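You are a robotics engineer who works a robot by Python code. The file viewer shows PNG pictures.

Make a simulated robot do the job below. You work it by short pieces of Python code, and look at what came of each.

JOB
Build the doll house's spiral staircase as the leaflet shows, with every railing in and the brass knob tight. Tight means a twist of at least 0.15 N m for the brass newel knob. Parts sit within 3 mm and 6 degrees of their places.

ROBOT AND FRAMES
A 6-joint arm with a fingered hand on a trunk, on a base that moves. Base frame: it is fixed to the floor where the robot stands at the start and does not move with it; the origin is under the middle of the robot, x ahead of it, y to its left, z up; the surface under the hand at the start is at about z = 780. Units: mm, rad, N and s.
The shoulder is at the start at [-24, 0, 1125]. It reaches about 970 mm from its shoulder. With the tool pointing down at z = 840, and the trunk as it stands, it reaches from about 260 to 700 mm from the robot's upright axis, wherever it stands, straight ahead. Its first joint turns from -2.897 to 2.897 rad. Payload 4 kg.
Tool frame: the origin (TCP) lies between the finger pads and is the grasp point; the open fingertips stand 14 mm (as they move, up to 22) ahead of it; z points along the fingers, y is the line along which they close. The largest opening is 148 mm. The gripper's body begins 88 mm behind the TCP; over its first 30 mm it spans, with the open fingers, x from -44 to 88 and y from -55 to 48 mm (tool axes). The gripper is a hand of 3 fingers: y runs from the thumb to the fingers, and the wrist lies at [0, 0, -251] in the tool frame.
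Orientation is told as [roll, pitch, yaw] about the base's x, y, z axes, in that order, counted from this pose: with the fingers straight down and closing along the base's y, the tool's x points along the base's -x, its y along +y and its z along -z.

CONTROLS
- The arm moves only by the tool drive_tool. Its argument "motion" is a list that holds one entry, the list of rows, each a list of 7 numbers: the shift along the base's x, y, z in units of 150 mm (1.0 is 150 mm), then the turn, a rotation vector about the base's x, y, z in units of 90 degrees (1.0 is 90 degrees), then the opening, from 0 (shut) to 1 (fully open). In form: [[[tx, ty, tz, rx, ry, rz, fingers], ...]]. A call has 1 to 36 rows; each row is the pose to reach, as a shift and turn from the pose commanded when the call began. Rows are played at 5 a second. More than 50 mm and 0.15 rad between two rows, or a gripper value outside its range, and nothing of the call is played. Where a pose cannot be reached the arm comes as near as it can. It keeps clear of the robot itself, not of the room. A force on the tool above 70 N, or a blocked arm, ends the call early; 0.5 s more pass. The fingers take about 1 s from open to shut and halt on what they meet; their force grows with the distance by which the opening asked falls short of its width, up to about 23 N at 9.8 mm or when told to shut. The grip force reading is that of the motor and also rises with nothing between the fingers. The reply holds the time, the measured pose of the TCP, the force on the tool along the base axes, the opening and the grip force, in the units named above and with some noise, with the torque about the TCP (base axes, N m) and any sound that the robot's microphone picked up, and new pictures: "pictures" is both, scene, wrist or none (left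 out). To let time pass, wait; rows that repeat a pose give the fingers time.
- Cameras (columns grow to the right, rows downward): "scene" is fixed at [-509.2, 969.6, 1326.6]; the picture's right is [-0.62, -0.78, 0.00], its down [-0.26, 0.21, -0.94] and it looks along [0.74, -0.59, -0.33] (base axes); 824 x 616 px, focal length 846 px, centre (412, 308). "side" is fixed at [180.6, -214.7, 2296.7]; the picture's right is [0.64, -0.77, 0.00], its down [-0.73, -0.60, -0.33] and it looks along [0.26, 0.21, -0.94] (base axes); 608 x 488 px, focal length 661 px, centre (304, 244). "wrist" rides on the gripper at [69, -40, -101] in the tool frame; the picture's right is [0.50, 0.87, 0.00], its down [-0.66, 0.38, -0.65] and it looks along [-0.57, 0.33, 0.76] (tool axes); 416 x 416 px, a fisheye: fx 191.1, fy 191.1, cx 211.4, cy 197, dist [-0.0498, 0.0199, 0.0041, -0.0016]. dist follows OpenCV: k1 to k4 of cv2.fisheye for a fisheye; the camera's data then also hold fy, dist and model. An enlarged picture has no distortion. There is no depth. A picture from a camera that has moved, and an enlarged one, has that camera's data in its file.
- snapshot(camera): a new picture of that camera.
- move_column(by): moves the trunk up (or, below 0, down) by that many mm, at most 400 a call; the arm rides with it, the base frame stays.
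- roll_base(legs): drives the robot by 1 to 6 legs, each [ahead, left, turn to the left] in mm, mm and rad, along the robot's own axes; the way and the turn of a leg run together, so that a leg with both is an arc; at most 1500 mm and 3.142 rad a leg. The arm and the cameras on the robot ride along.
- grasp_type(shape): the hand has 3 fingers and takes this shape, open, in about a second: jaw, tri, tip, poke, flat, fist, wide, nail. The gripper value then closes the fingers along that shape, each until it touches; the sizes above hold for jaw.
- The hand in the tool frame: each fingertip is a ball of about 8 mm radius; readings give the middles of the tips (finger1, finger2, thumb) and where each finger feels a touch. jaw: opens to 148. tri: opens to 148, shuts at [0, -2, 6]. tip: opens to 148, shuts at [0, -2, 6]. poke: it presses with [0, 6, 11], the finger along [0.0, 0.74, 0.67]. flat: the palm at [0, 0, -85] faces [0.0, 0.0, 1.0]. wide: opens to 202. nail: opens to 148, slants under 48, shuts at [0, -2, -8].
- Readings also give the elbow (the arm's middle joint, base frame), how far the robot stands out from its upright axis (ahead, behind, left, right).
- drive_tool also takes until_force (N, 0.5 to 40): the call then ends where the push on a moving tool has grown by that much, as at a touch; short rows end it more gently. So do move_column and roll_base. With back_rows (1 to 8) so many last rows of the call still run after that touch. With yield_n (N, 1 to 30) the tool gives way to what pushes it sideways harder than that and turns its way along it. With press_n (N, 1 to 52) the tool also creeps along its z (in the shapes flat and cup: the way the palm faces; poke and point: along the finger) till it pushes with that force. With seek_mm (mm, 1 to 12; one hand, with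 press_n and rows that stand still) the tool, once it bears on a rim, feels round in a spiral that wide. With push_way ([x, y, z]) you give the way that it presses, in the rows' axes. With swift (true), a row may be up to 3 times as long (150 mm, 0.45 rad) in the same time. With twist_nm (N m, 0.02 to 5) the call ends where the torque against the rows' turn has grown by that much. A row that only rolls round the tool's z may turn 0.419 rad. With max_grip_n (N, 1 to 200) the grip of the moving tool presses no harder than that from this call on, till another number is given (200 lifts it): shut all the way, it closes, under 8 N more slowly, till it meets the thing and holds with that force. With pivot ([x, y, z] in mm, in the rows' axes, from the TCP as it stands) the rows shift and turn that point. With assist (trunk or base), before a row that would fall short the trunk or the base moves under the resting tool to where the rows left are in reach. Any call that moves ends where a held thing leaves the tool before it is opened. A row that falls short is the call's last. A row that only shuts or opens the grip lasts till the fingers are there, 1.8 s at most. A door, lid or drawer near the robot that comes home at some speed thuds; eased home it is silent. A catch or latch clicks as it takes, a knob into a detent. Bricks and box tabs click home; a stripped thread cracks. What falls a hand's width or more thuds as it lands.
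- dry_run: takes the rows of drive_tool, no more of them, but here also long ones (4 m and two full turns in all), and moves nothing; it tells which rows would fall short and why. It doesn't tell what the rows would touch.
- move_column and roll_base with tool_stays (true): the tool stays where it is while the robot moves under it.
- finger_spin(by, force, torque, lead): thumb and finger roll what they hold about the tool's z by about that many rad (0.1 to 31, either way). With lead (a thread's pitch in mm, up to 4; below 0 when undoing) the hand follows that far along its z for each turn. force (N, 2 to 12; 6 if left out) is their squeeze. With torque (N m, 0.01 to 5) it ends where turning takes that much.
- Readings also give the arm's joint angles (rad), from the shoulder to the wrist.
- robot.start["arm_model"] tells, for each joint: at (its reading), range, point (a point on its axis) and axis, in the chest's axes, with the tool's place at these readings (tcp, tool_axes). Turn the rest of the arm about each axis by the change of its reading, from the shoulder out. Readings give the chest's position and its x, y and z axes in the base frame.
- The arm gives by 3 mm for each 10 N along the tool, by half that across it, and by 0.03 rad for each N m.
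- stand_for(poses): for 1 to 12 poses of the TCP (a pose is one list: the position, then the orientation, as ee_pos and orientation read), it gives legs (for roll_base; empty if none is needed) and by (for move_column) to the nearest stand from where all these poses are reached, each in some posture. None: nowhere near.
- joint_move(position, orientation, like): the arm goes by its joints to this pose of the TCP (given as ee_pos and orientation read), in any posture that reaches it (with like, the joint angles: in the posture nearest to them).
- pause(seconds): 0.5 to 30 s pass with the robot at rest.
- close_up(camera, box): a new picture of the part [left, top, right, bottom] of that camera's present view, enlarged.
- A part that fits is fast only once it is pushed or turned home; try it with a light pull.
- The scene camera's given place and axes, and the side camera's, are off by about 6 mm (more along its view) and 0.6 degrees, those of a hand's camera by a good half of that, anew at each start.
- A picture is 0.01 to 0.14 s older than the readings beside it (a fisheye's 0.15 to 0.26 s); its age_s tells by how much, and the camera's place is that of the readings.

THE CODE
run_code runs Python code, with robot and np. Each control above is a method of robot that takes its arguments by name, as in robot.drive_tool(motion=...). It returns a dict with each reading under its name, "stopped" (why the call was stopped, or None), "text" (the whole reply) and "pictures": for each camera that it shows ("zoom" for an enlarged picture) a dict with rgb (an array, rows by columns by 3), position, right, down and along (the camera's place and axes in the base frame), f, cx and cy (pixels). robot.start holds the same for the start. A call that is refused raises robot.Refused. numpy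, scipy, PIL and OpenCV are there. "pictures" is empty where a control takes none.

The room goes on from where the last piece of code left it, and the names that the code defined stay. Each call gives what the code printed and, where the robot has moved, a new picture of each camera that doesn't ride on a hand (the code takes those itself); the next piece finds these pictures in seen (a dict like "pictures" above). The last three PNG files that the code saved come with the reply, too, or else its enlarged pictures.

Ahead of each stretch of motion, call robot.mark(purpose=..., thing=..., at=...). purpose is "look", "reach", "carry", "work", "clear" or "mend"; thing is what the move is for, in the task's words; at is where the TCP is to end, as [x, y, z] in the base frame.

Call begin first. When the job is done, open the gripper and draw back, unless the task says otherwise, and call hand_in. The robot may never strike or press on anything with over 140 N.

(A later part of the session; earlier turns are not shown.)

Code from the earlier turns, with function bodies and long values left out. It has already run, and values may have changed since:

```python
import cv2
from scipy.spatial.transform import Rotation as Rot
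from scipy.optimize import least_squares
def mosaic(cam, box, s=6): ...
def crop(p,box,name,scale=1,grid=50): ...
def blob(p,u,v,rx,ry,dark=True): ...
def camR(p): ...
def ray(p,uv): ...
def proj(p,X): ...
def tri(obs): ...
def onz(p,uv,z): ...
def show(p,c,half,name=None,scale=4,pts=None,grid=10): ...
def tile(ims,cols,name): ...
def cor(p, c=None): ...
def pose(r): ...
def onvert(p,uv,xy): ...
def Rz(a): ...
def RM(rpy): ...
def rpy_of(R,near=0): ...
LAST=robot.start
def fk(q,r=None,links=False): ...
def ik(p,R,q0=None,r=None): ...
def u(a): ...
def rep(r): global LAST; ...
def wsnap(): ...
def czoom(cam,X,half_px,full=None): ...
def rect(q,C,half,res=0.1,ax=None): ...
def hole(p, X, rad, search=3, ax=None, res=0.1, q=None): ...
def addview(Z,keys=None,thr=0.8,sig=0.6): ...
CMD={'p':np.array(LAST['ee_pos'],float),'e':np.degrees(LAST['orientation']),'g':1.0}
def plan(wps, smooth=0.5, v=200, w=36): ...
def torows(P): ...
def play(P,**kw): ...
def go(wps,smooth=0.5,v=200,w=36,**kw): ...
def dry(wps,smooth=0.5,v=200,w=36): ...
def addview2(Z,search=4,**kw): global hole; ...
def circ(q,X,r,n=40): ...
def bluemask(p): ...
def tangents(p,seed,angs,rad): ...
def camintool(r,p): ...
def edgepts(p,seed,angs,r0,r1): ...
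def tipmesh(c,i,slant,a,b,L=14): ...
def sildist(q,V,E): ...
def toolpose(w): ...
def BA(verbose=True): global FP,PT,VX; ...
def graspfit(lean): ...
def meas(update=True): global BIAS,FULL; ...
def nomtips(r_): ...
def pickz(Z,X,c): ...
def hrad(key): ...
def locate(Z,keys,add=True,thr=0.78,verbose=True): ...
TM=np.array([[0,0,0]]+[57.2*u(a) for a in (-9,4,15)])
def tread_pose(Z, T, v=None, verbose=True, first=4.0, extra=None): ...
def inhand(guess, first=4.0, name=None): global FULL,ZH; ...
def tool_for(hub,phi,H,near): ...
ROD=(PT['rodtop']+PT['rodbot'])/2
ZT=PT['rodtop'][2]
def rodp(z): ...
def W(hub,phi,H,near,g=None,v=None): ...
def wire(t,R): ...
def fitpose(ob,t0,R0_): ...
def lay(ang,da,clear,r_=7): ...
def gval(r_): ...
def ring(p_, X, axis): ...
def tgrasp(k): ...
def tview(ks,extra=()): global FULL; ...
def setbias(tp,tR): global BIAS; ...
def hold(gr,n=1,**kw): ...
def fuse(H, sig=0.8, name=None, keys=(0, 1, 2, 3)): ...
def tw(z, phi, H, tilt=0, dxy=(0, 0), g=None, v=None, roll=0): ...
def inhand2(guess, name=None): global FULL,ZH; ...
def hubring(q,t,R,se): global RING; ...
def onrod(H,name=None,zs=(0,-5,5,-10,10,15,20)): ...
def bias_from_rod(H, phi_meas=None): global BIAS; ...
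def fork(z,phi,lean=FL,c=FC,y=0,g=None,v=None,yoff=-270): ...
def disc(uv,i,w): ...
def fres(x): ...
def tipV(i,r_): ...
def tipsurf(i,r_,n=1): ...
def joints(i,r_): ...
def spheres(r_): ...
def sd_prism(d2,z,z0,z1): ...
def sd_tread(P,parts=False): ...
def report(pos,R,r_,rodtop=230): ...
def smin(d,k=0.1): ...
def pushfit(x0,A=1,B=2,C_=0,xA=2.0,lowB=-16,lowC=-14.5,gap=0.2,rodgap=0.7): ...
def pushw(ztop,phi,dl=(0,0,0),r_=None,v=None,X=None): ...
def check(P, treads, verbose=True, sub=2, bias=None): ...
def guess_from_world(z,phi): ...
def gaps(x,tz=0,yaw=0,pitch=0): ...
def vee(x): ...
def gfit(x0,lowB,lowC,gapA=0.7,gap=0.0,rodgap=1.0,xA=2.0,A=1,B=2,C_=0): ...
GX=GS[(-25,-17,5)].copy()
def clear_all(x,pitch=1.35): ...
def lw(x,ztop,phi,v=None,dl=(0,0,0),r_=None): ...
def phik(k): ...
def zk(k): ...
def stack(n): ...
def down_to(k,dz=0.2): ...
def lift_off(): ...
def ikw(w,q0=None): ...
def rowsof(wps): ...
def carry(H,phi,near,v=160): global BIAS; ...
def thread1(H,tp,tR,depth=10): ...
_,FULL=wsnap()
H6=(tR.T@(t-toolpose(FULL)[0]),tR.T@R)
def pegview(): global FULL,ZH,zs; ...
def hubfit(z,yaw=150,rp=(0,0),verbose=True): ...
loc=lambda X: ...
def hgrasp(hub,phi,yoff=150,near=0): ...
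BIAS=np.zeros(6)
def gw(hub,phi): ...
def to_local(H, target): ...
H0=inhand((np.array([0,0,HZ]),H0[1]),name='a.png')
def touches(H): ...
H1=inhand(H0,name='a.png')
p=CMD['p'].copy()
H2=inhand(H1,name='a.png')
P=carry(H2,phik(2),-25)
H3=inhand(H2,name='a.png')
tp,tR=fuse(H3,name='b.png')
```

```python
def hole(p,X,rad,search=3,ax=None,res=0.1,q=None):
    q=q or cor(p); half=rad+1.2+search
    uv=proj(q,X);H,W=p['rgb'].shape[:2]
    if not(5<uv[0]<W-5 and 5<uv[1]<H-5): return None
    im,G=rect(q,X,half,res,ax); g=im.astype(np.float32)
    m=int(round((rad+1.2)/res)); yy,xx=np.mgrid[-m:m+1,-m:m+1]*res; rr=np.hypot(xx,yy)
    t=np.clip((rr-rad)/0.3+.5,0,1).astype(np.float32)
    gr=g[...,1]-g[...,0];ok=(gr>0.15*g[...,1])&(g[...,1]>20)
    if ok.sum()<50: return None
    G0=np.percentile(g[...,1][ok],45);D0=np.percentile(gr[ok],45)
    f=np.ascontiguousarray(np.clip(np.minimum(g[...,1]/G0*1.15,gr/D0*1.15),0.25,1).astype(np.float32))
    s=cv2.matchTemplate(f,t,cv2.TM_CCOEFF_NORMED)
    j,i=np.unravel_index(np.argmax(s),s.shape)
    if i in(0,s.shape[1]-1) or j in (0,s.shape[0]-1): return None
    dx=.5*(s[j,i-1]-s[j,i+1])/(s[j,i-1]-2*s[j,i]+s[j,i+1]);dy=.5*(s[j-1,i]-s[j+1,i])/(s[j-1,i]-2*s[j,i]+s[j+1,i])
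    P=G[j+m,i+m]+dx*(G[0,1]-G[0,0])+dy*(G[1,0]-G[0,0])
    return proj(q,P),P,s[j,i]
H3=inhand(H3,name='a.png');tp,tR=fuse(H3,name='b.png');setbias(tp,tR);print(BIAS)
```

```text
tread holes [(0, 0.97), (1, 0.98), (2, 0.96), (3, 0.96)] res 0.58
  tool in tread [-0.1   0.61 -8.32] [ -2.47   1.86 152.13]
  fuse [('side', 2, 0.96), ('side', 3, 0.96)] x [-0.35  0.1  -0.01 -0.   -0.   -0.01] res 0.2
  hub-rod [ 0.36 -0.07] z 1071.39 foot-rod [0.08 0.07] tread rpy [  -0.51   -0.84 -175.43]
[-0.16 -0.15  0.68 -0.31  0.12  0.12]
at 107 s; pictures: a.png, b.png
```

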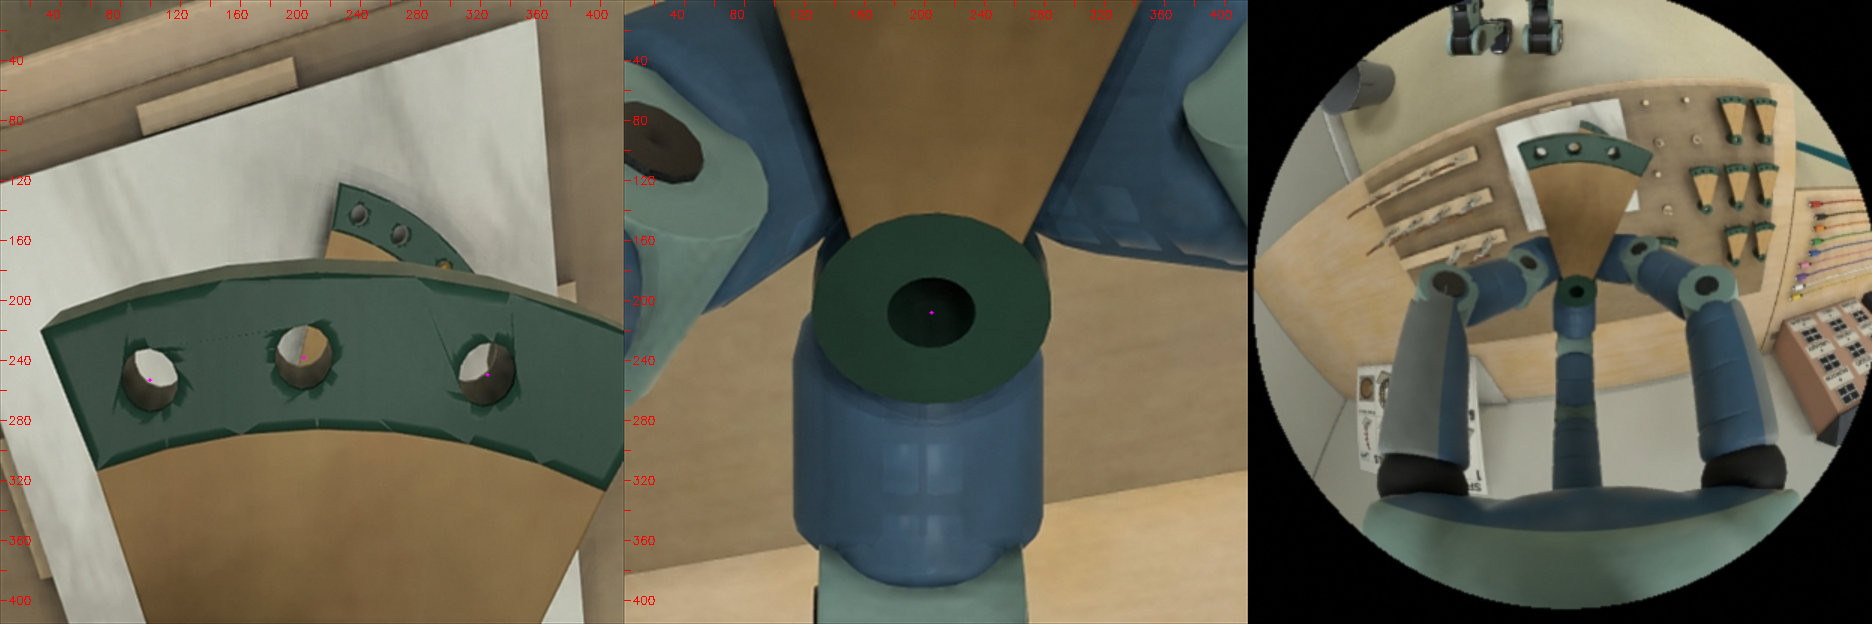

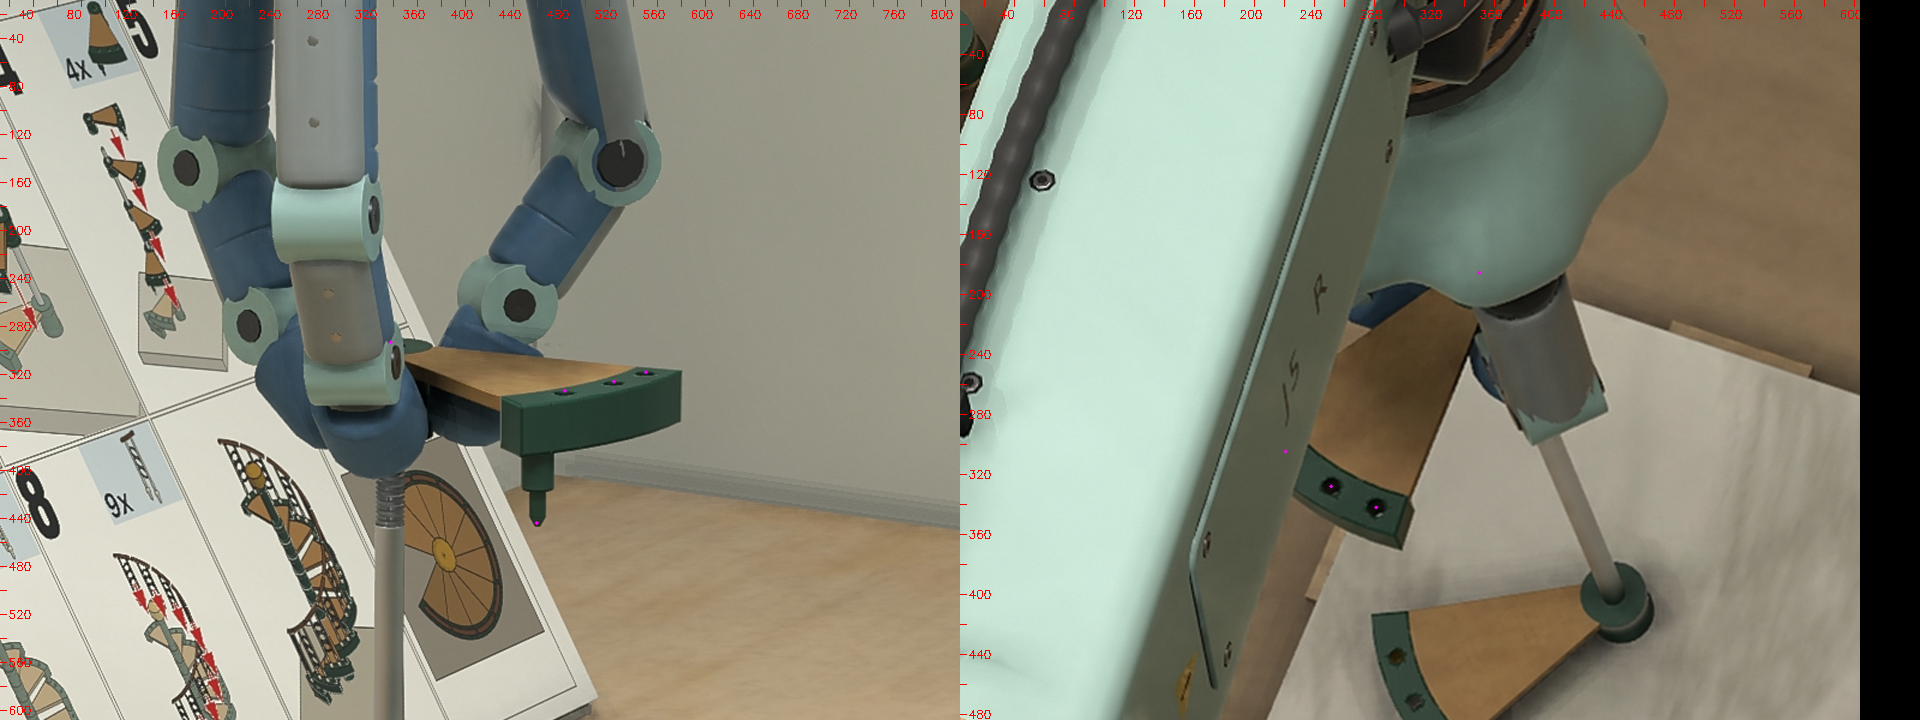

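```python
p=CMD['p'].copy()
r=go([(p-[0,0,12],None,0,14),(p-[0,0,29],None,0,22)],0.2,until_force=3)
H4=inhand2(H3,name='a.png');touches(H4);tp,tR=toolpose(FULL);print('hub',tp+tR@H4[0]-np.r_[ROD[:2],ZT],Rot.from_matrix(tR@H4[1]).as_euler('xyz',degrees=True))
```

```text
t 109.1 stop None p [ 393.5  208.3 1033.2] rpy [ -2.29   2.69 -23.32] F [-1.1, 0.4, 0.0] T [0.0, -0.01, 0.01] w 11.5 gf 10.0
  err [-0.11  0.2  -0.18] [-0.19 -0.02  0.1 ] q [-0.496, 0.162, 0.0, 1.593, -0.08, 1.281, -0.649]
  feats [1, 2, 3, 0] res 0.29 tool in tread [-0.05  0.56 -8.42] [ -2.6    2.03 152.82]
  tip radii [14.6 14.8 12.7] touch in tread [[4.2, -6.8, -14.2], [-8.7, -1.3, -13.7], [3.6, 7.9, -13.8]]
hub [ 1.34  0.82 -6.1 ] [  -0.68   -0.62 -176.09]
at 109 s; pictures: scene, side, a.png
```

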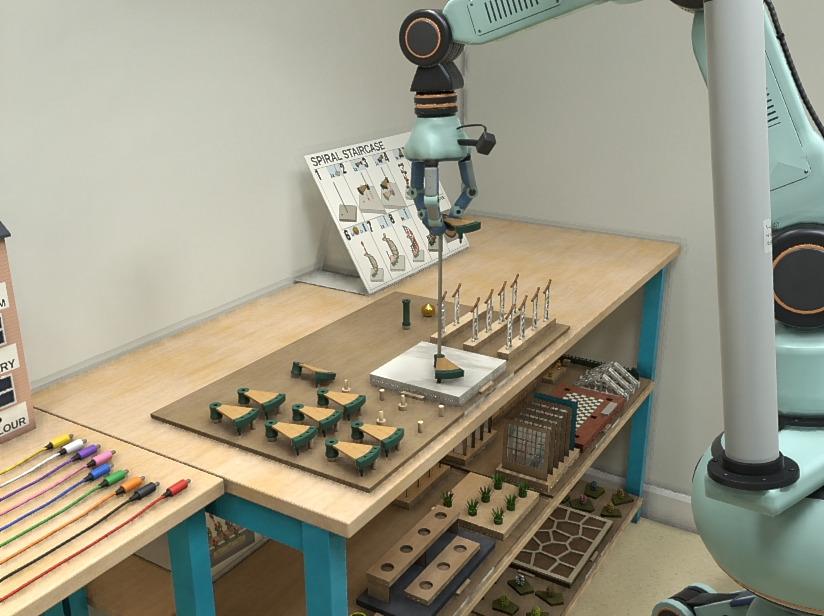

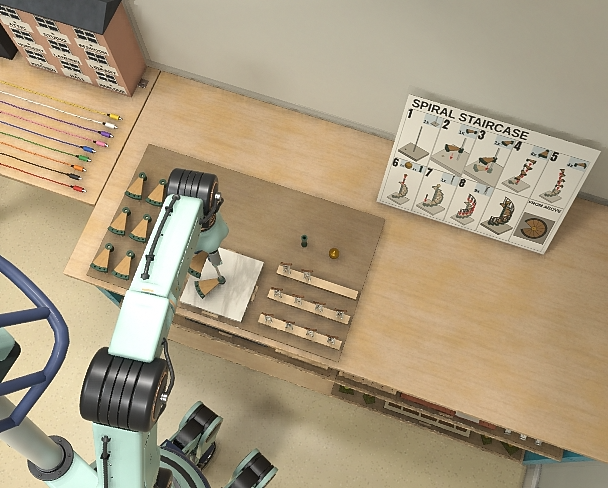

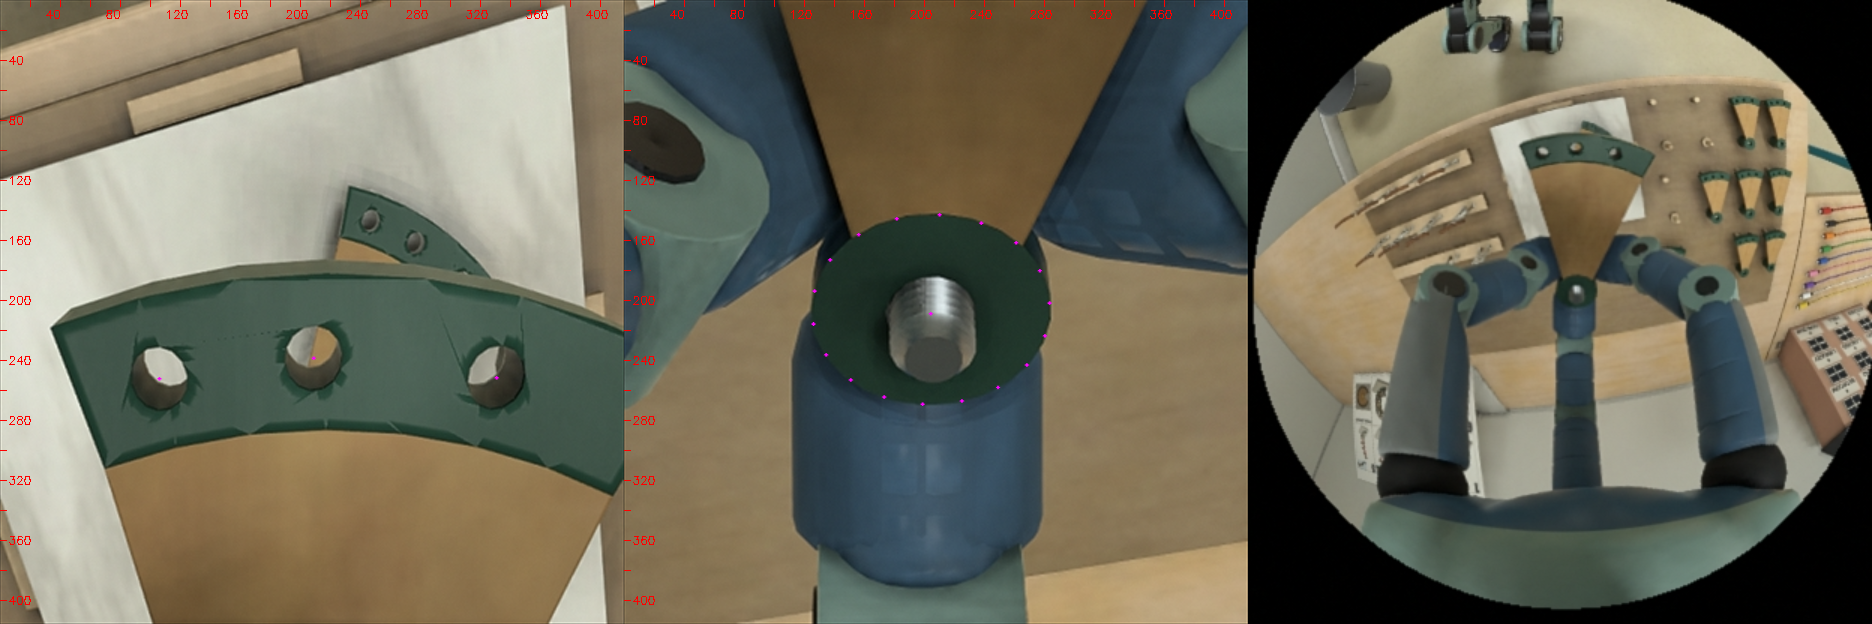

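```python
HX=np.array([0,0.3,-8.3,-2.0,1.5,152,14.3])
def trans(HX,GX,rs=(22,27,30.5,32.5,33.3),ss=(0.08,0.28,0.5,0.72,0.9),want=(2.2,3,3,2.8,2.0)):
    out=[];d=np.zeros(4)
    for s,r_,wn in zip(ss,rs,want):
        x0=HX+(GX-HX)*s;x0[6]=r_
        def f(d):
            x=x0.copy();x[:3]+=d[:3];x[6]+=d[3];c=clear_all(x,1.35)
            return np.r_[np.minimum(c[:4]-wn,0),np.minimum(c[4]-4,0),d[:3]*0.04,d[3]*0.15]
        d=least_squares(f,np.r_[0,d[1]*0.7+1,d[2]*0.7,0]).x;x=x0.copy();x[:3]+=d[:3];x[6]+=d[3];out.append(x);print(s,x,d,clear_all(x))
    return out
TRH=trans(HX,GX)
xe=GX.copy();xe[6]=33.3;xe[1]+=0.4;TRH.append(xe);print(clear_all(xe),clear_all(GX))
seq=[np.r_[HX[:6],17.5]]+TRH
for a,b in zip(seq,seq[1:]): print(np.array([clear_all(a+(b-a)*t) for t in (.33,.66)]).min(0))
```

```text
0.08 [ 28.04  52.65 -11.36  -0.17   0.12 150.48  21.85] [25.3  51.9  -3.69 -0.15] [ 2.19 33.59 48.09 37.49  3.91]
0.28 [ 25.15  40.46  -1.82   4.4   -3.31 146.69  26.39] [15.55 38.58  4.27 -0.61] [-1.45 23.34 37.27 27.05  4.59]
0.5 [ 20.25  32.66  -9.85   9.42  -7.1  142.52  30.57] [ 3.1  29.55 -5.49  0.07] [-1.47 19.91 32.29 18.96  4.  ]
0.72 [ 24.61  22.51  -9.41  14.45 -10.88 138.34  32.51] [-0.08 18.16 -6.79  0.01] [-1.39 11.61 21.9  17.1  11.32]
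0.9 [ 30.07   6.57   0.8   18.56 -13.98 134.93  33.46] [-0.79  1.2   2.    0.16] [2.   2.   2.96 2.   8.02]
[1.68 2.22 1.77 1.9  7.91] [-0.42  0.67 -0.36  1.14  6.78]
[ -1.5    2.01  16.98   7.33 -40.43]
[-2.6  26.65 40.84 30.36  5.56]
[-1.5  20.8  33.61 21.37  4.12]
[-1.48 14.45 25.34 19.9   6.12]
[-1.49  2.89  9.31  7.15 13.67]
[1.77 1.99 2.16 1.71 7.74]
at 109 s; pictures: none, as the robot has not moved
```

```python
def clear_all(x,pitch=1.35,top=8):
    R=RM(x[3:6]);Rt=Rot.from_euler('y',pitch,degrees=True).as_matrix()
    V=[tipsurf(i,x[6])[::2]@R.T+x[:3] for i in range(3)]
    dr=lambda v:np.hypot(np.hypot(v[:,0],v[:,1]),np.maximum(v[:,2]-top,0))-3
    Cs,rad=spheres(x[6]);Cs=Cs@R.T+x[:3];d=np.minimum(dr(Cs),sd_tread(Cs@Rt))-rad
    return np.array([sd_tread(v@Rt).min() for v in V]+[min(dr(v).min() for v in V),d.min()])
TRH=trans(HX,GX)
xe=GX.copy();xe[6]=33.3;xe[1]+=0.4;TRH.append(xe);print(clear_all(xe),clear_all(GX))
seq=[np.r_[HX[:6],17.5]]+TRH
for a,b in zip(seq,seq[1:]): print(np.array([clear_all(a+(b-a)*t) for t in (.33,.66)]).min(0))
```

```text
0.08 [  2.74   0.75  -7.67  -0.17   0.12 150.48  22.  ] [0. 0. 0. 0.] [ 4.14  3.1   4.82  8.83 12.72]
0.28 [  8.52   2.03  -6.07   4.4   -3.31 146.69  27.08] [-1.09  0.16  0.03  0.08] [ 5.3   3.    6.51  8.62 13.14]
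0.5 [ 13.51   4.63  -4.27   9.42  -7.1  142.52  30.77] [-3.64  1.52  0.09  0.27] [ 5.03  2.99  8.44  8.49 13.35]
0.72 [ 21.35   6.69   1.64  14.45 -10.88 138.34  32.91] [-3.34  2.34  4.26  0.41] [ 2.8   2.79  5.97  5.47 12.86]
0.9 [ 30.19   6.53   0.84  18.56 -13.98 134.93  33.45] [-0.68  1.16  2.05  0.15] [ 2.    2.    2.87  2.   11.14]
[ 1.68  2.22  1.77  2.06 11.56] [-0.42  0.67 -0.36  1.15  8.78]
[ 3.01  1.78  3.34  7.54 11.34]
[ 4.49  3.03  5.41  8.7  12.95]
[ 5.08  2.9   7.17  8.49 13.26]
[ 3.36  1.72  6.77  6.24 12.83]
[ 2.3   1.8   3.82  2.68 11.14]
[ 1.76  1.98  2.14  1.8  11.12]
at 109 s; pictures: none, as the robot has not moved
```

```python
bias_from_rod(H4)
robot.mark(purpose='work',thing='second tread: slide it down the rod',at=lw(GX,zk(2),phik(2))[0].tolist())
def tilt_about(C,axis,deg,dp=(0,0,0)):
    Q=Rot.from_rotvec(np.radians(deg)*np.array(axis)).as_matrix()
    return C+Q@(CMD['p']-C)+dp,rpy_of(Q@RM(CMD['e']),CMD['e'][2])
def release_on_rod(phi,deg=2.8):
    p,e=tilt_about(CMD['p']-[0,0,1],u(phi+90),deg,(0,0,-2))
    P=np.array([np.r_[(p+CMD['p'])/2,(e+CMD['e'])/2,0],np.r_[p,e,0],np.r_[p,e,0],np.r_[p,e,gval(17.5)],np.r_[p,e,gval(22)]])
    return play(P)
release_on_rod(184)
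H5=onrod(H4,name='a.png',zs=(0,-4,-8,-12))
```

```text
bias [-0.44 -0.1  -0.74 -0.17  0.18  0.16]
t 110.9 stop None p [ 392.5  208.2 1031.6] rpy [ -0.97   0.46 -23.32] F [0.0, 0.6, 0.1] T [-0.01, 0.06, 0.01] w 27.5 gf 0.2
  err [-1.07  0.1   0.22] [-0.16  0.23  0.07] q [-0.508, 0.136, 0.0, 1.639, -0.101, 1.223, -0.63]
  feats [1, 2, 3, 0] res 0.28 tool in tread [-0.32  0.45 -7.92] [ -2.17   2.41 152.93]
  tread at [  -0.56   -1.31 1039.01] [  -0.02    2.22 -176.27]
at 111 s; pictures: scene, side, a.png
```

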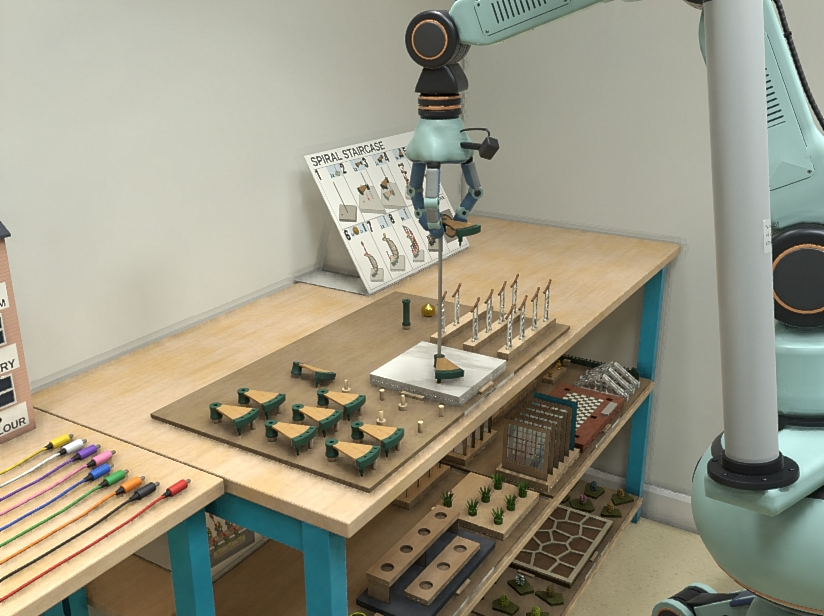

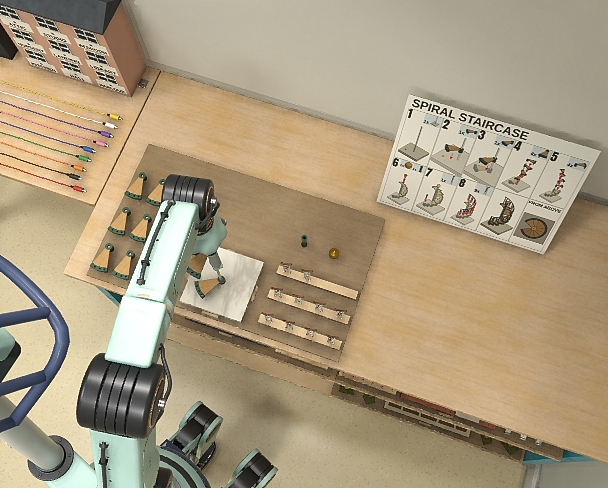

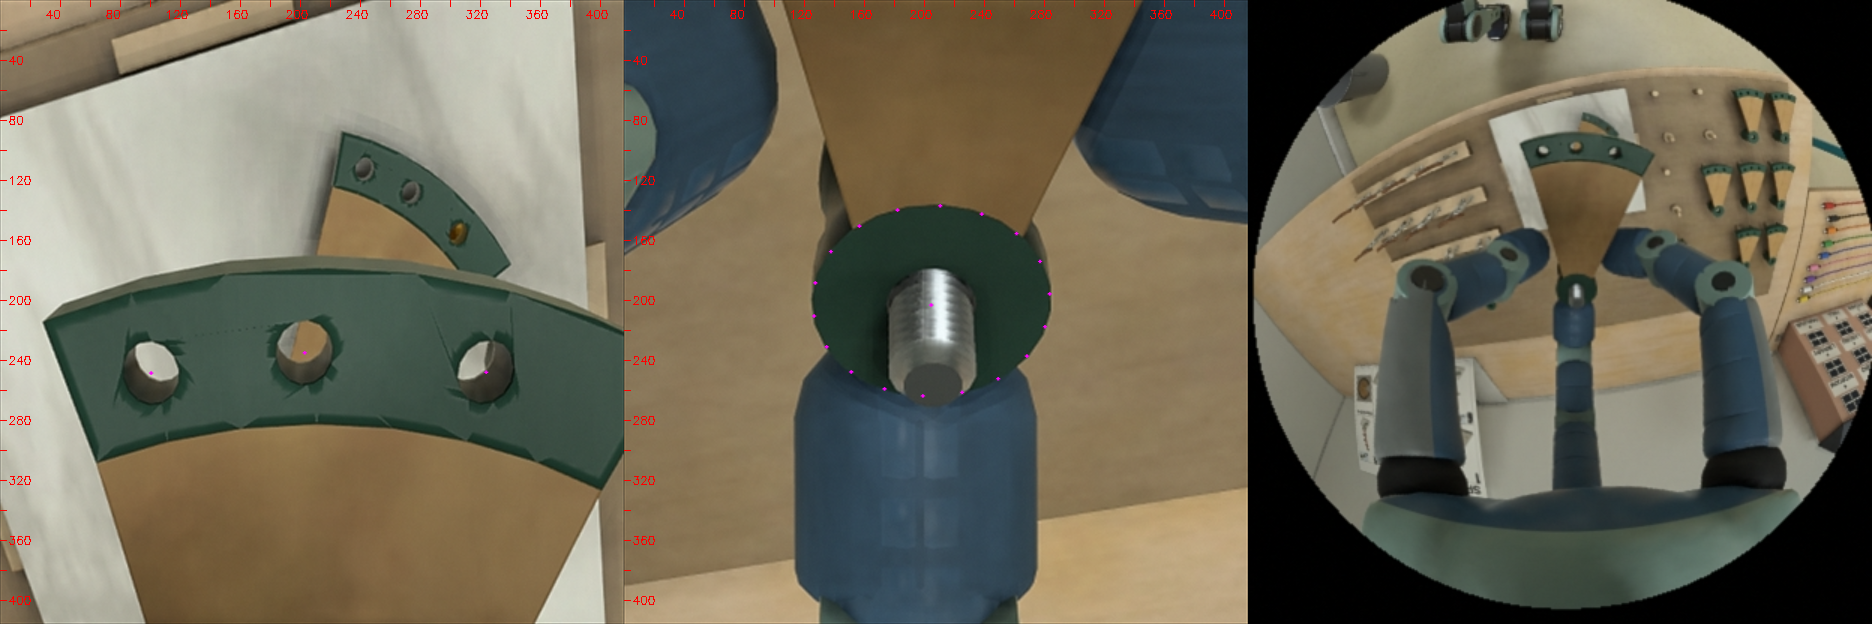

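```python
TRH=[np.array(x) for x in ([8.0,2.2,-5,4.4,-3.3,146.7,27.5],[13.5,5.2,-0.5,9.4,-7.1,142.5,31],[21.4,7.6,3.5,14.5,-10.9,138.3,33.5],[30.2,7.3,2.5,18.6,-14,134.9,34],[34.3,6.5,0.2,20.85,-15.7,133.03,33.8])]
for a,b in zip([np.r_[HX[:6],22]]+TRH,TRH): print(np.array([clear_all(a+(b-a)*t,2.1) for t in (.33,.66,1)]).min(0))
def tread_on_rod(H):
    tp,tR=bias_from_rod(H);Rt=tR@H[1];return (tp+tR@H[0])[2],np.degrees(np.arctan2(Rt[1,0],Rt[0,0]))
def near360(a,b): return a+360*round((b-a)/360)
zt,ph=tread_on_rod(H5);ph=near360(ph,phik(2));print(zt,ph)
P=plan([lw(x,zt,ph) for x in TRH],0.25,v=50,w=30);check(P,[(zt,ph)])
play(P)
H6=onrod(guess_from_world(zt,ph),name='a.png');report(-H6[1].T@H6[0],H6[1].T,33.8,8)
```

```text
[ 4.75  3.88  5.94  9.57 14.11]
[ 3.55  3.56  7.06  8.95 14.8 ]
[ 2.41  3.23  7.06  6.64 15.03]
[ 1.67  3.93  3.48  3.32 12.95]
[ 1.63  3.07  1.79  2.5  12.25]
  bias [-0.18  0.03 -0.02 -0.33  0.21  0.07]
1039.2542295957435 183.72618738845284
  rod [11.2  9.8  9.   7.7  5.3  3.   2.7]
  tread [4.9 4.4 3.6 3.  2.3 1.9 2.2]
  base min 205.8
t 112.7 stop None p [ 360.3  199.6 1040.2] rpy [ 21.26 -15.76 -42.97] F [0.1, 0.3, 0.5] T [-0.02, 0.0, -0.01] w 49.9 gf 0.1
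  err [ 0.85 -0.22  0.72] [0.08 0.16 0.34] q [-0.634, -0.206, 0.0, 2.131, -0.452, 0.681, 0.028]
tread not found
Traceback (most recent call last):
  File "code113", line 9, in <module>
    H6=onrod(guess_from_world(zt,ph),name='a.png');report(-H6[1].T@H6[0],H6[1].T,33.8,8)
                                                           ~~^^^
TypeError: 'NoneType' object is not subscriptable
at 113 s; pictures: scene, side, a.png
```

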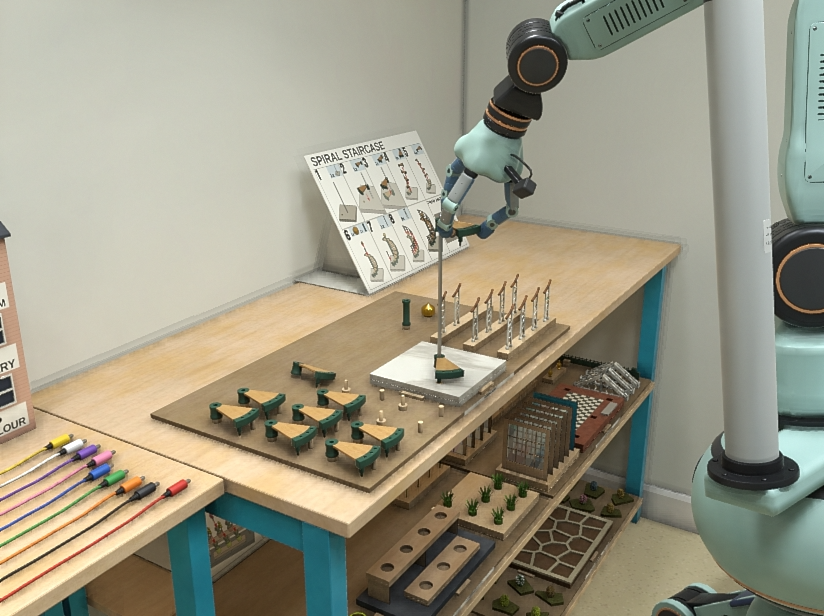

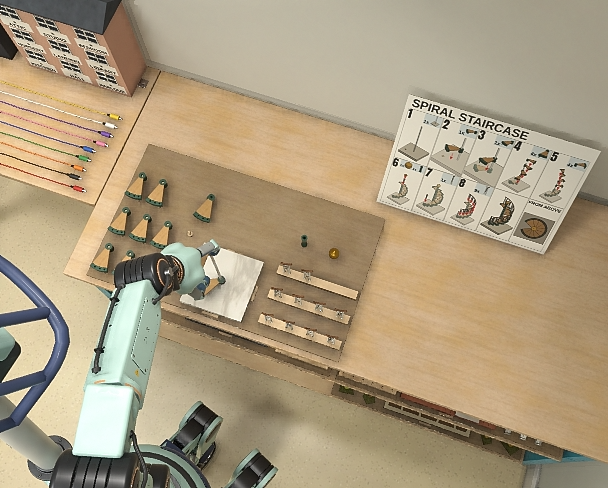

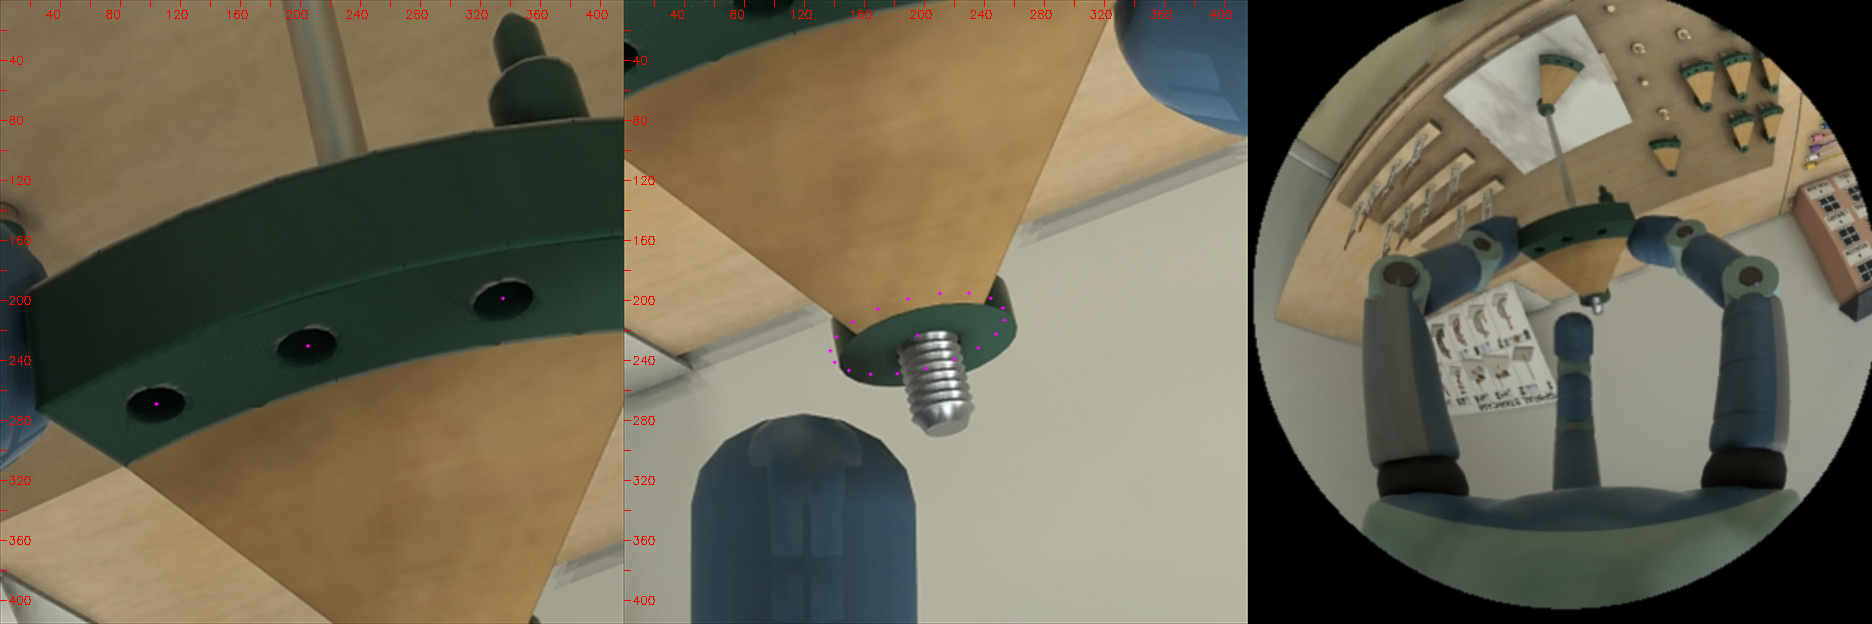

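```python
Hx=inhand2(guess_from_world(zt,ph),name='a.png')
```

```text
  feats [0] res 0.0 tool in tread [31.73  5.93  2.04] [ 21.28 -15.73 133.31]
at 113 s; pictures: a.png
```

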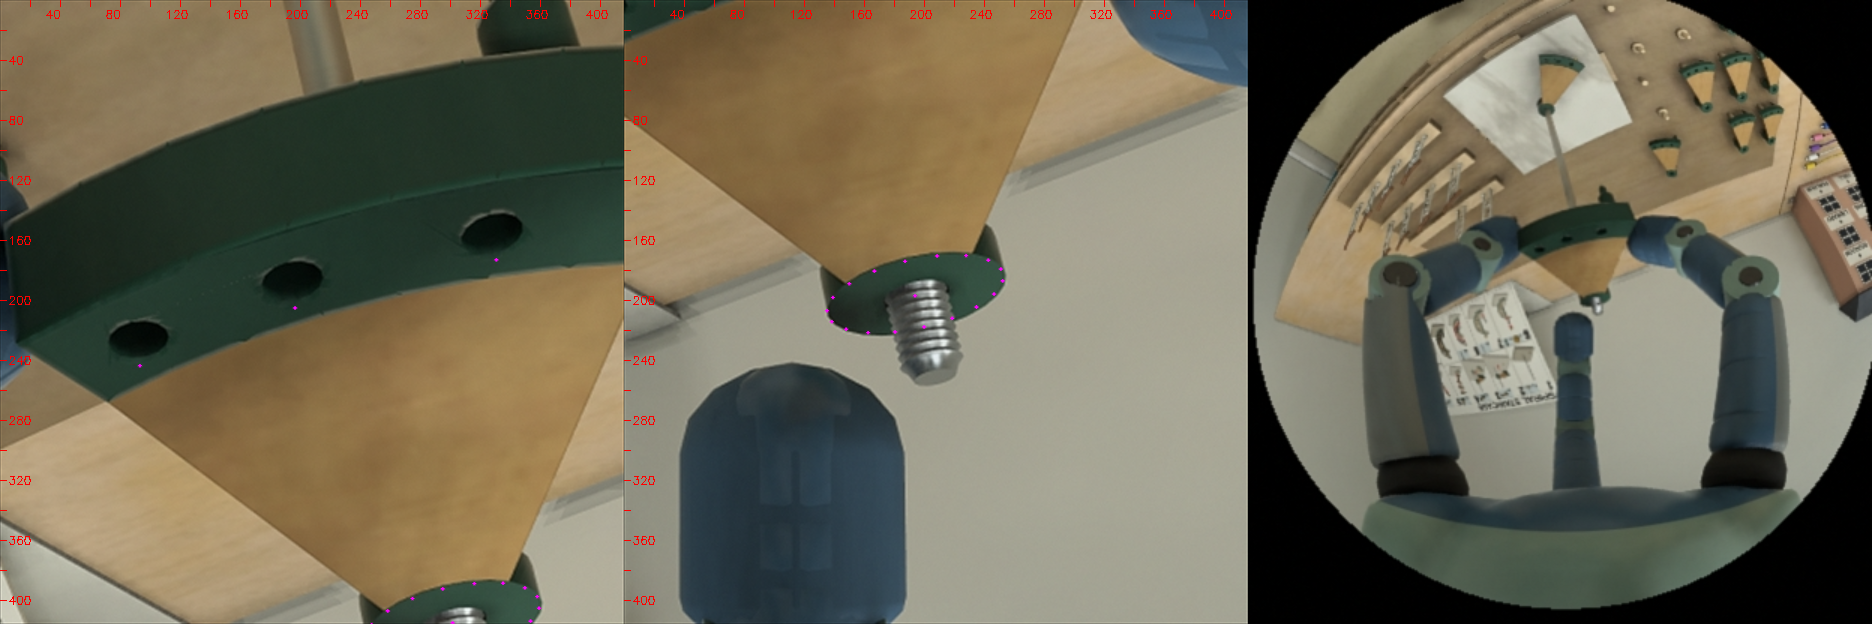

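```python
import io,contextlib
def findtread(z,phi,name=None,tilts=(2,0,-2),zs=(0,-3,3,-6,6,-10),verbose=True):
    tp,tR=toolpose(wsnap()[1])
    for dz in zs:
        for tl in tilts:
            H=(tR.T@(rodp(z+dz)-tp),tR.T@Rz(phi)@Rot.from_euler('y',tl,degrees=True).as_matrix())
            try:
                buf=io.StringIO()
                with contextlib.redirect_stdout(buf): Hx=inhand2(H,name=name)
                s_=buf.getvalue()
                if '[1, 2, 3, 0]' in s_ and float(s_.split('res')[1].split()[0])<2:
                    tp,tR=toolpose(FULL)
                    if verbose: print(s_.rstrip());print('  tread at',tp+tR@Hx[0]-np.r_[ROD[:2],0],Rot.from_matrix(tR@Hx[1]).as_euler('xyz',degrees=True))
                    return Hx
            except ValueError: pass
    print('tread not found');return None
def levelpose(H):
    # the tool in the frame of a level tread with the same hub and direction
    tp,tR=toolpose(FULL);Rt=tR@H[1];ph=np.degrees(np.arctan2(Rt[1,0],Rt[0,0]));hub=tp+tR@H[0];hub=hub-9*Rt[:,2]+[0,0,9]
    return np.r_[Rz(ph).T@(tp-hub),rpy_of(Rz(ph).T@tR,133)]
H6=findtread(zt,ph,'a.png');x=levelpose(H6);print(x,x-GX[:6]);report(-H6[1].T@H6[0],H6[1].T,30.1,8)
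```

```text
feats [1, 2, 3, 0] res 1.1 tool in tread [31.8   6.17  3.4 ] [ 19.58 -14.   133.69]
  tread at [  -0.33   -0.38 1037.92] [   0.13    2.39 -176.21]
[ 32.29   6.14   2.08  21.28 -15.73 133.25] [-2.    0.21  2.49  0.44 -0.03  0.22]
  0 gap -0.59 at [ 42.1 -15.9  -2.2] rod 33.54 low -12.7
  1 gap 2.87 at [0.1 9.8 2.6] rod 0.74 low 1.5
  2 gap -0.32 at [54.7 20.  -8.4] rod 52.08 low -20.5
  rod clearance: fingers 19.3 body 91.2
at 113 s; pictures: a.png
```

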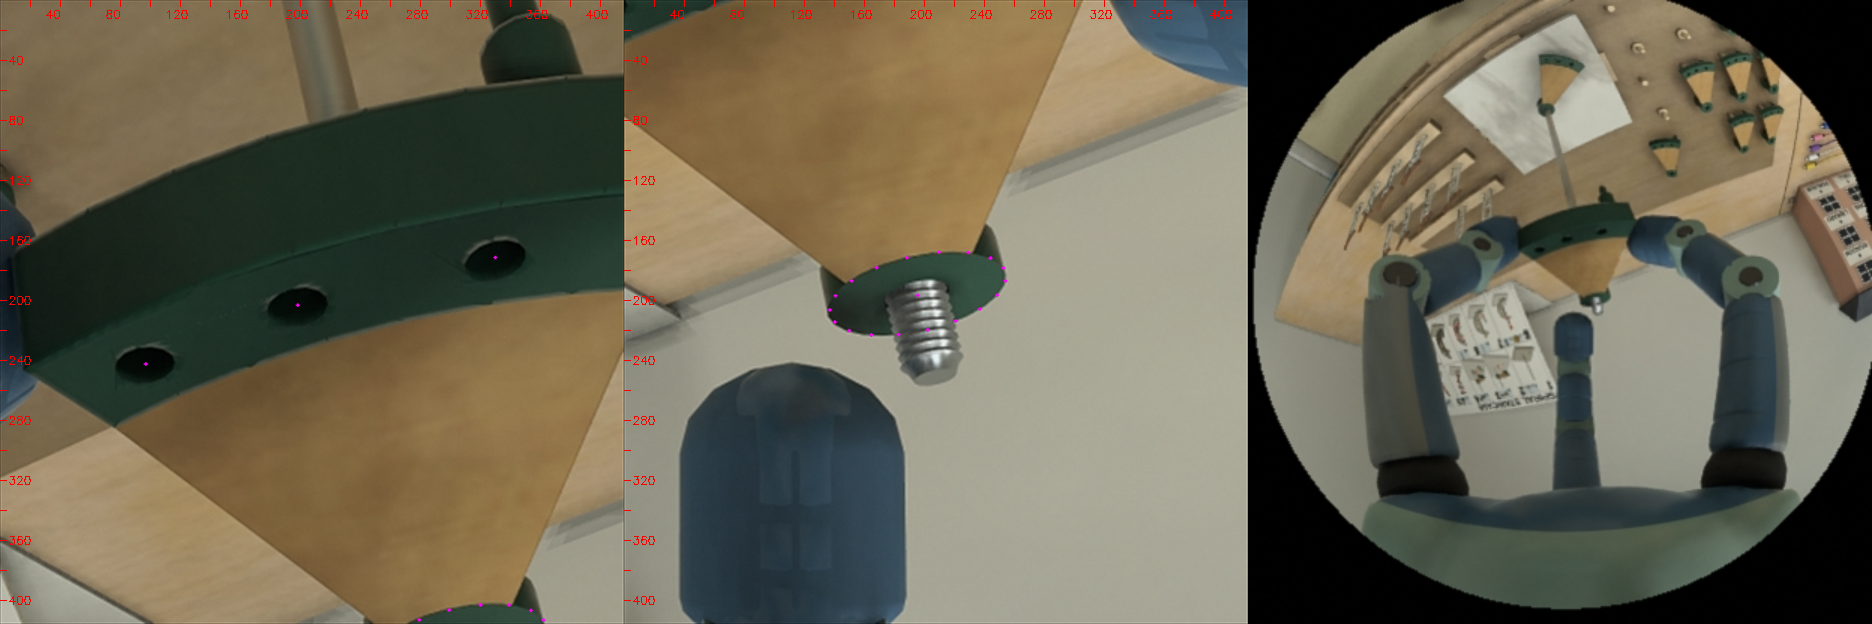

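```python
zt,ph=tread_on_rod(H6);ph=near360(ph,phik(2));print(zt,ph)
w0=lw(GX,zt,ph,r_=33.8);w1=lw(GX,zt,ph)
P0=np.array([np.r_[w0[0],w0[1],w0[2]],np.r_[w1[0],w1[1],w1[2]],np.r_[w1[0],w1[1],w1[2]]])
Pd=np.array([np.r_[w[0],w[1],w[2]] for w in [lw(GX,zt-d,ph+(phik(2)-ph)*d/40) for d in (2,6,11,16,21,26,31,36,40)]])
r=play(np.r_[P0,Pd],until_force=5,max_grip_n=3);print(r.get('touch'))
H7=findtread(zt-40,phik(2),'a.png',tilts=(0,2,-2));x=levelpose(H7);print(x,x-GX[:6]);report(-H7[1].T@H7[0],H7[1].T,30.1)
```

```text
bias [1.81 0.48 0.63 0.11 0.18 0.35]
1038.0157795663304 183.79006203937755
t 115.7 stop None p [358.5 198.4 996.5] rpy [ 20.68 -15.64 -41.88] F [0.8, 0.2, -0.2] T [-0.01, -0.01, 0.0] w 44.8 gf 0.2
  err [ 0.83 -0.61 -0.47] [-0.06  0.24  0.14] q [-0.616, -0.152, 0.0, 2.211, -0.515, 0.56, 0.082]
None
  feats [1, 2, 3, 0] res 1.07 tool in tread [34.85  6.55 -4.13] [ 19.6  -15.83 134.02]
  tread at [  -0.39   -0.48 1001.38] [  -0.72    0.6  -175.49]
[ 34.89   6.61  -4.57  20.56 -15.72 133.76] [ 0.6   0.68 -4.16 -0.28 -0.02  0.73]
  0 gap -0.08 at [ 49.5 -18.7  -8.1] rod 42.92 low -21.1
  1 gap -1.69 at [ 1.4  6.6 -1.7] rod 1.25 low -5.1
  2 gap 1.67 at [58.3 22.8 -9.8] rod None low -28.0
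  rod clearance: fingers 6.5 body 28.1
at 116 s; pictures: scene, side, a.png
```

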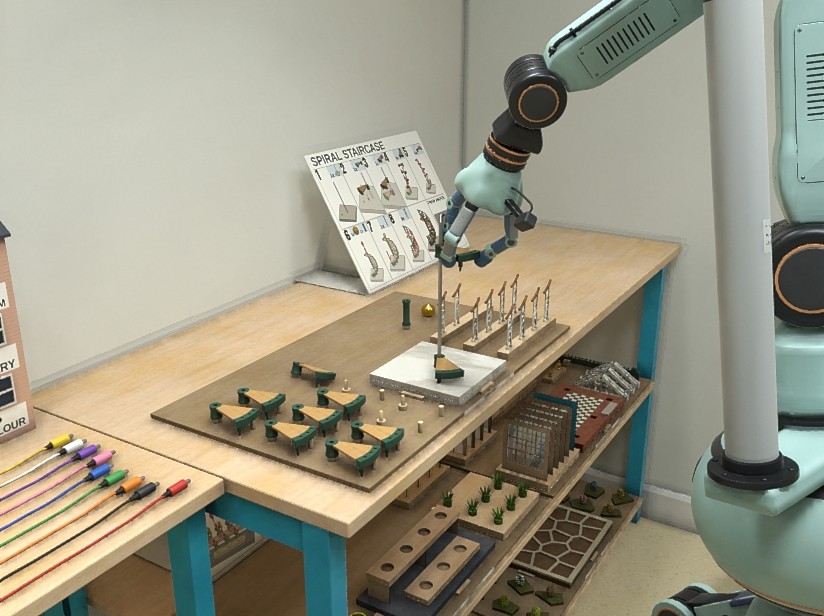

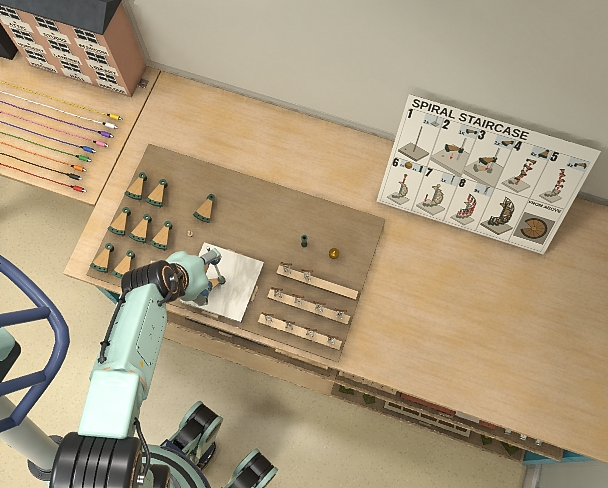

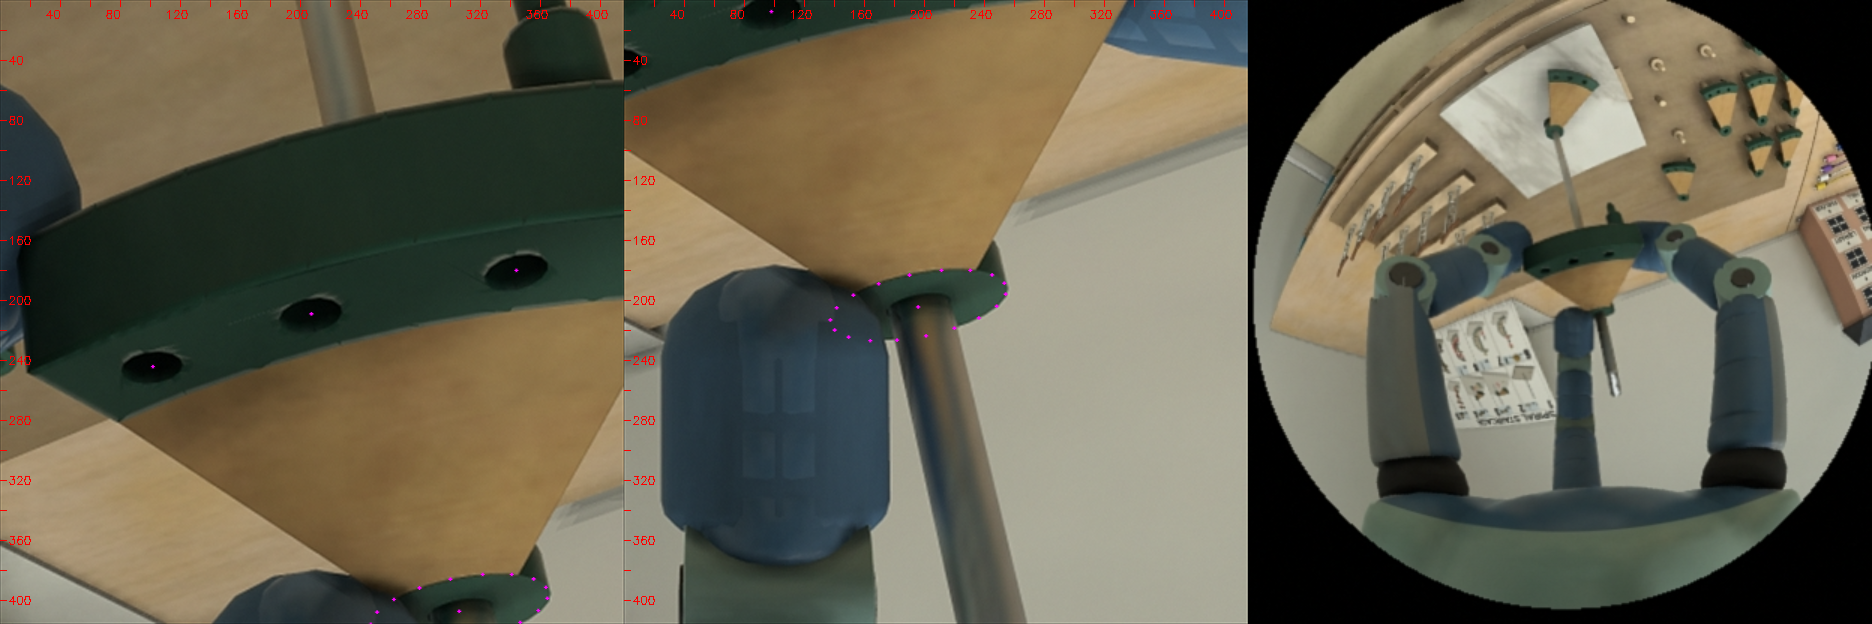

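```python
zt,ph=tread_on_rod(H7);ph=near360(ph,phik(2));print(zt,ph)
GY=GX.copy();GY[:3]=[34.3,5.8,-4.3]
def slide(X,z0,z1,ph0,ph1,step=5,**kw):
    n=int(np.ceil((z0-z1)/step))+1;zz=np.r_[0.4,np.ones(n-2),0.5].cumsum();zz=zz/zz[-1]
    ws=[lw(X,z0+(z1-z0)*s,ph0+(ph1-ph0)*min(1,s*2)) for s in zz]
    return play(np.array([np.r_[w[0],w[1],CMD['g']] for w in ws]),**kw)
r=slide(GY,zt,zk(2)+11,ph,phik(2)+0.6,until_force=5);print(r.get('touch'))
H8=findtread(zk(2)+11,phik(2),'a.png',tilts=(0,2,-2));x=levelpose(H8);print(x,x-GY[:6]);report(-H8[1].T@H8[0],H8[1].T,30.4)
def pinview(k,name='b.png'):
    Xh=rodp(zk(k-1))+Rz(phik(k-1))@TM[3]
    z1=czoom('wrist',Xh+[0,0,4],35,FULL);z2=czoom('scene',Xh+[0,0,6],69)
    tile([show(z1,(208,208),208,None,2,None,20),show(z2,(412,308),139,None,3,None,20)],2,name);return z1,z2
z1,z2=pinview(2)
```

```text
bias [ 1.14  0.22 -0.32 -0.18  0.16  0.29]
1001.223656253899 184.5068891414968
t 118.8 stop stopped in row 13: the held thing left the tool; the commanded pose is now the measured one p [358.9 198.5 942.1] rpy [ 20.97 -15.7  -41.48] F [-0.3, -0.3, 0.7] T [-0.01, -0.02, 0.03] w 46.6 gf 0.1
t: 118.8
ee_pos: [358.9, 198.5, 942.1]
orientation: [0.366, -0.274, -0.724]
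force: [-0.3, -0.3, 0.7]
torque: [-0.01, -0.02, 0.03]
grip_width: 46.6
gripper_force: 0.1
shape: jaw
fingertips: [[26.4, 14.2, 6.3], [-26.9, 15.4, 6.7], [0.2, -30.2, 5.0]]
joint angles: [-0.59, -0.063, 0.0, 2.295, -0.679, 0.396, 0.246]
elbow: [44.9, 4.4, 1394.1]
joints allow a turn about the tool's z of: [2.793, -3.142]
tr
None
tread not found
Traceback (most recent call last):
  File "code117", line 8, in <module>
    H8=findtread(zk(2)+11,phik(2),'a.png',tilts=(0,2,-2));x=levelpose(H8);print(x,x-GY[:6]);report(-H8[1].T@H8[0],H8[1].T,30.4)
                                                            ~~~~~~~~~^^^^
  File "code115", line 19, in levelpose
    tp,tR=toolpose(FULL);Rt=tR@H[1];ph=np.degrees(np.arctan2(Rt[1,0],Rt[0,0]));hub=tp+tR@H[0];hub=hub-9*Rt[:,2]+[0,0,9]
                               ~^^^
TypeError: 'NoneType' object is not subscriptable
at 119 s; pictures: scene, side, 614_zoom.png, 616_zoom.png, 617_zoom.png
```

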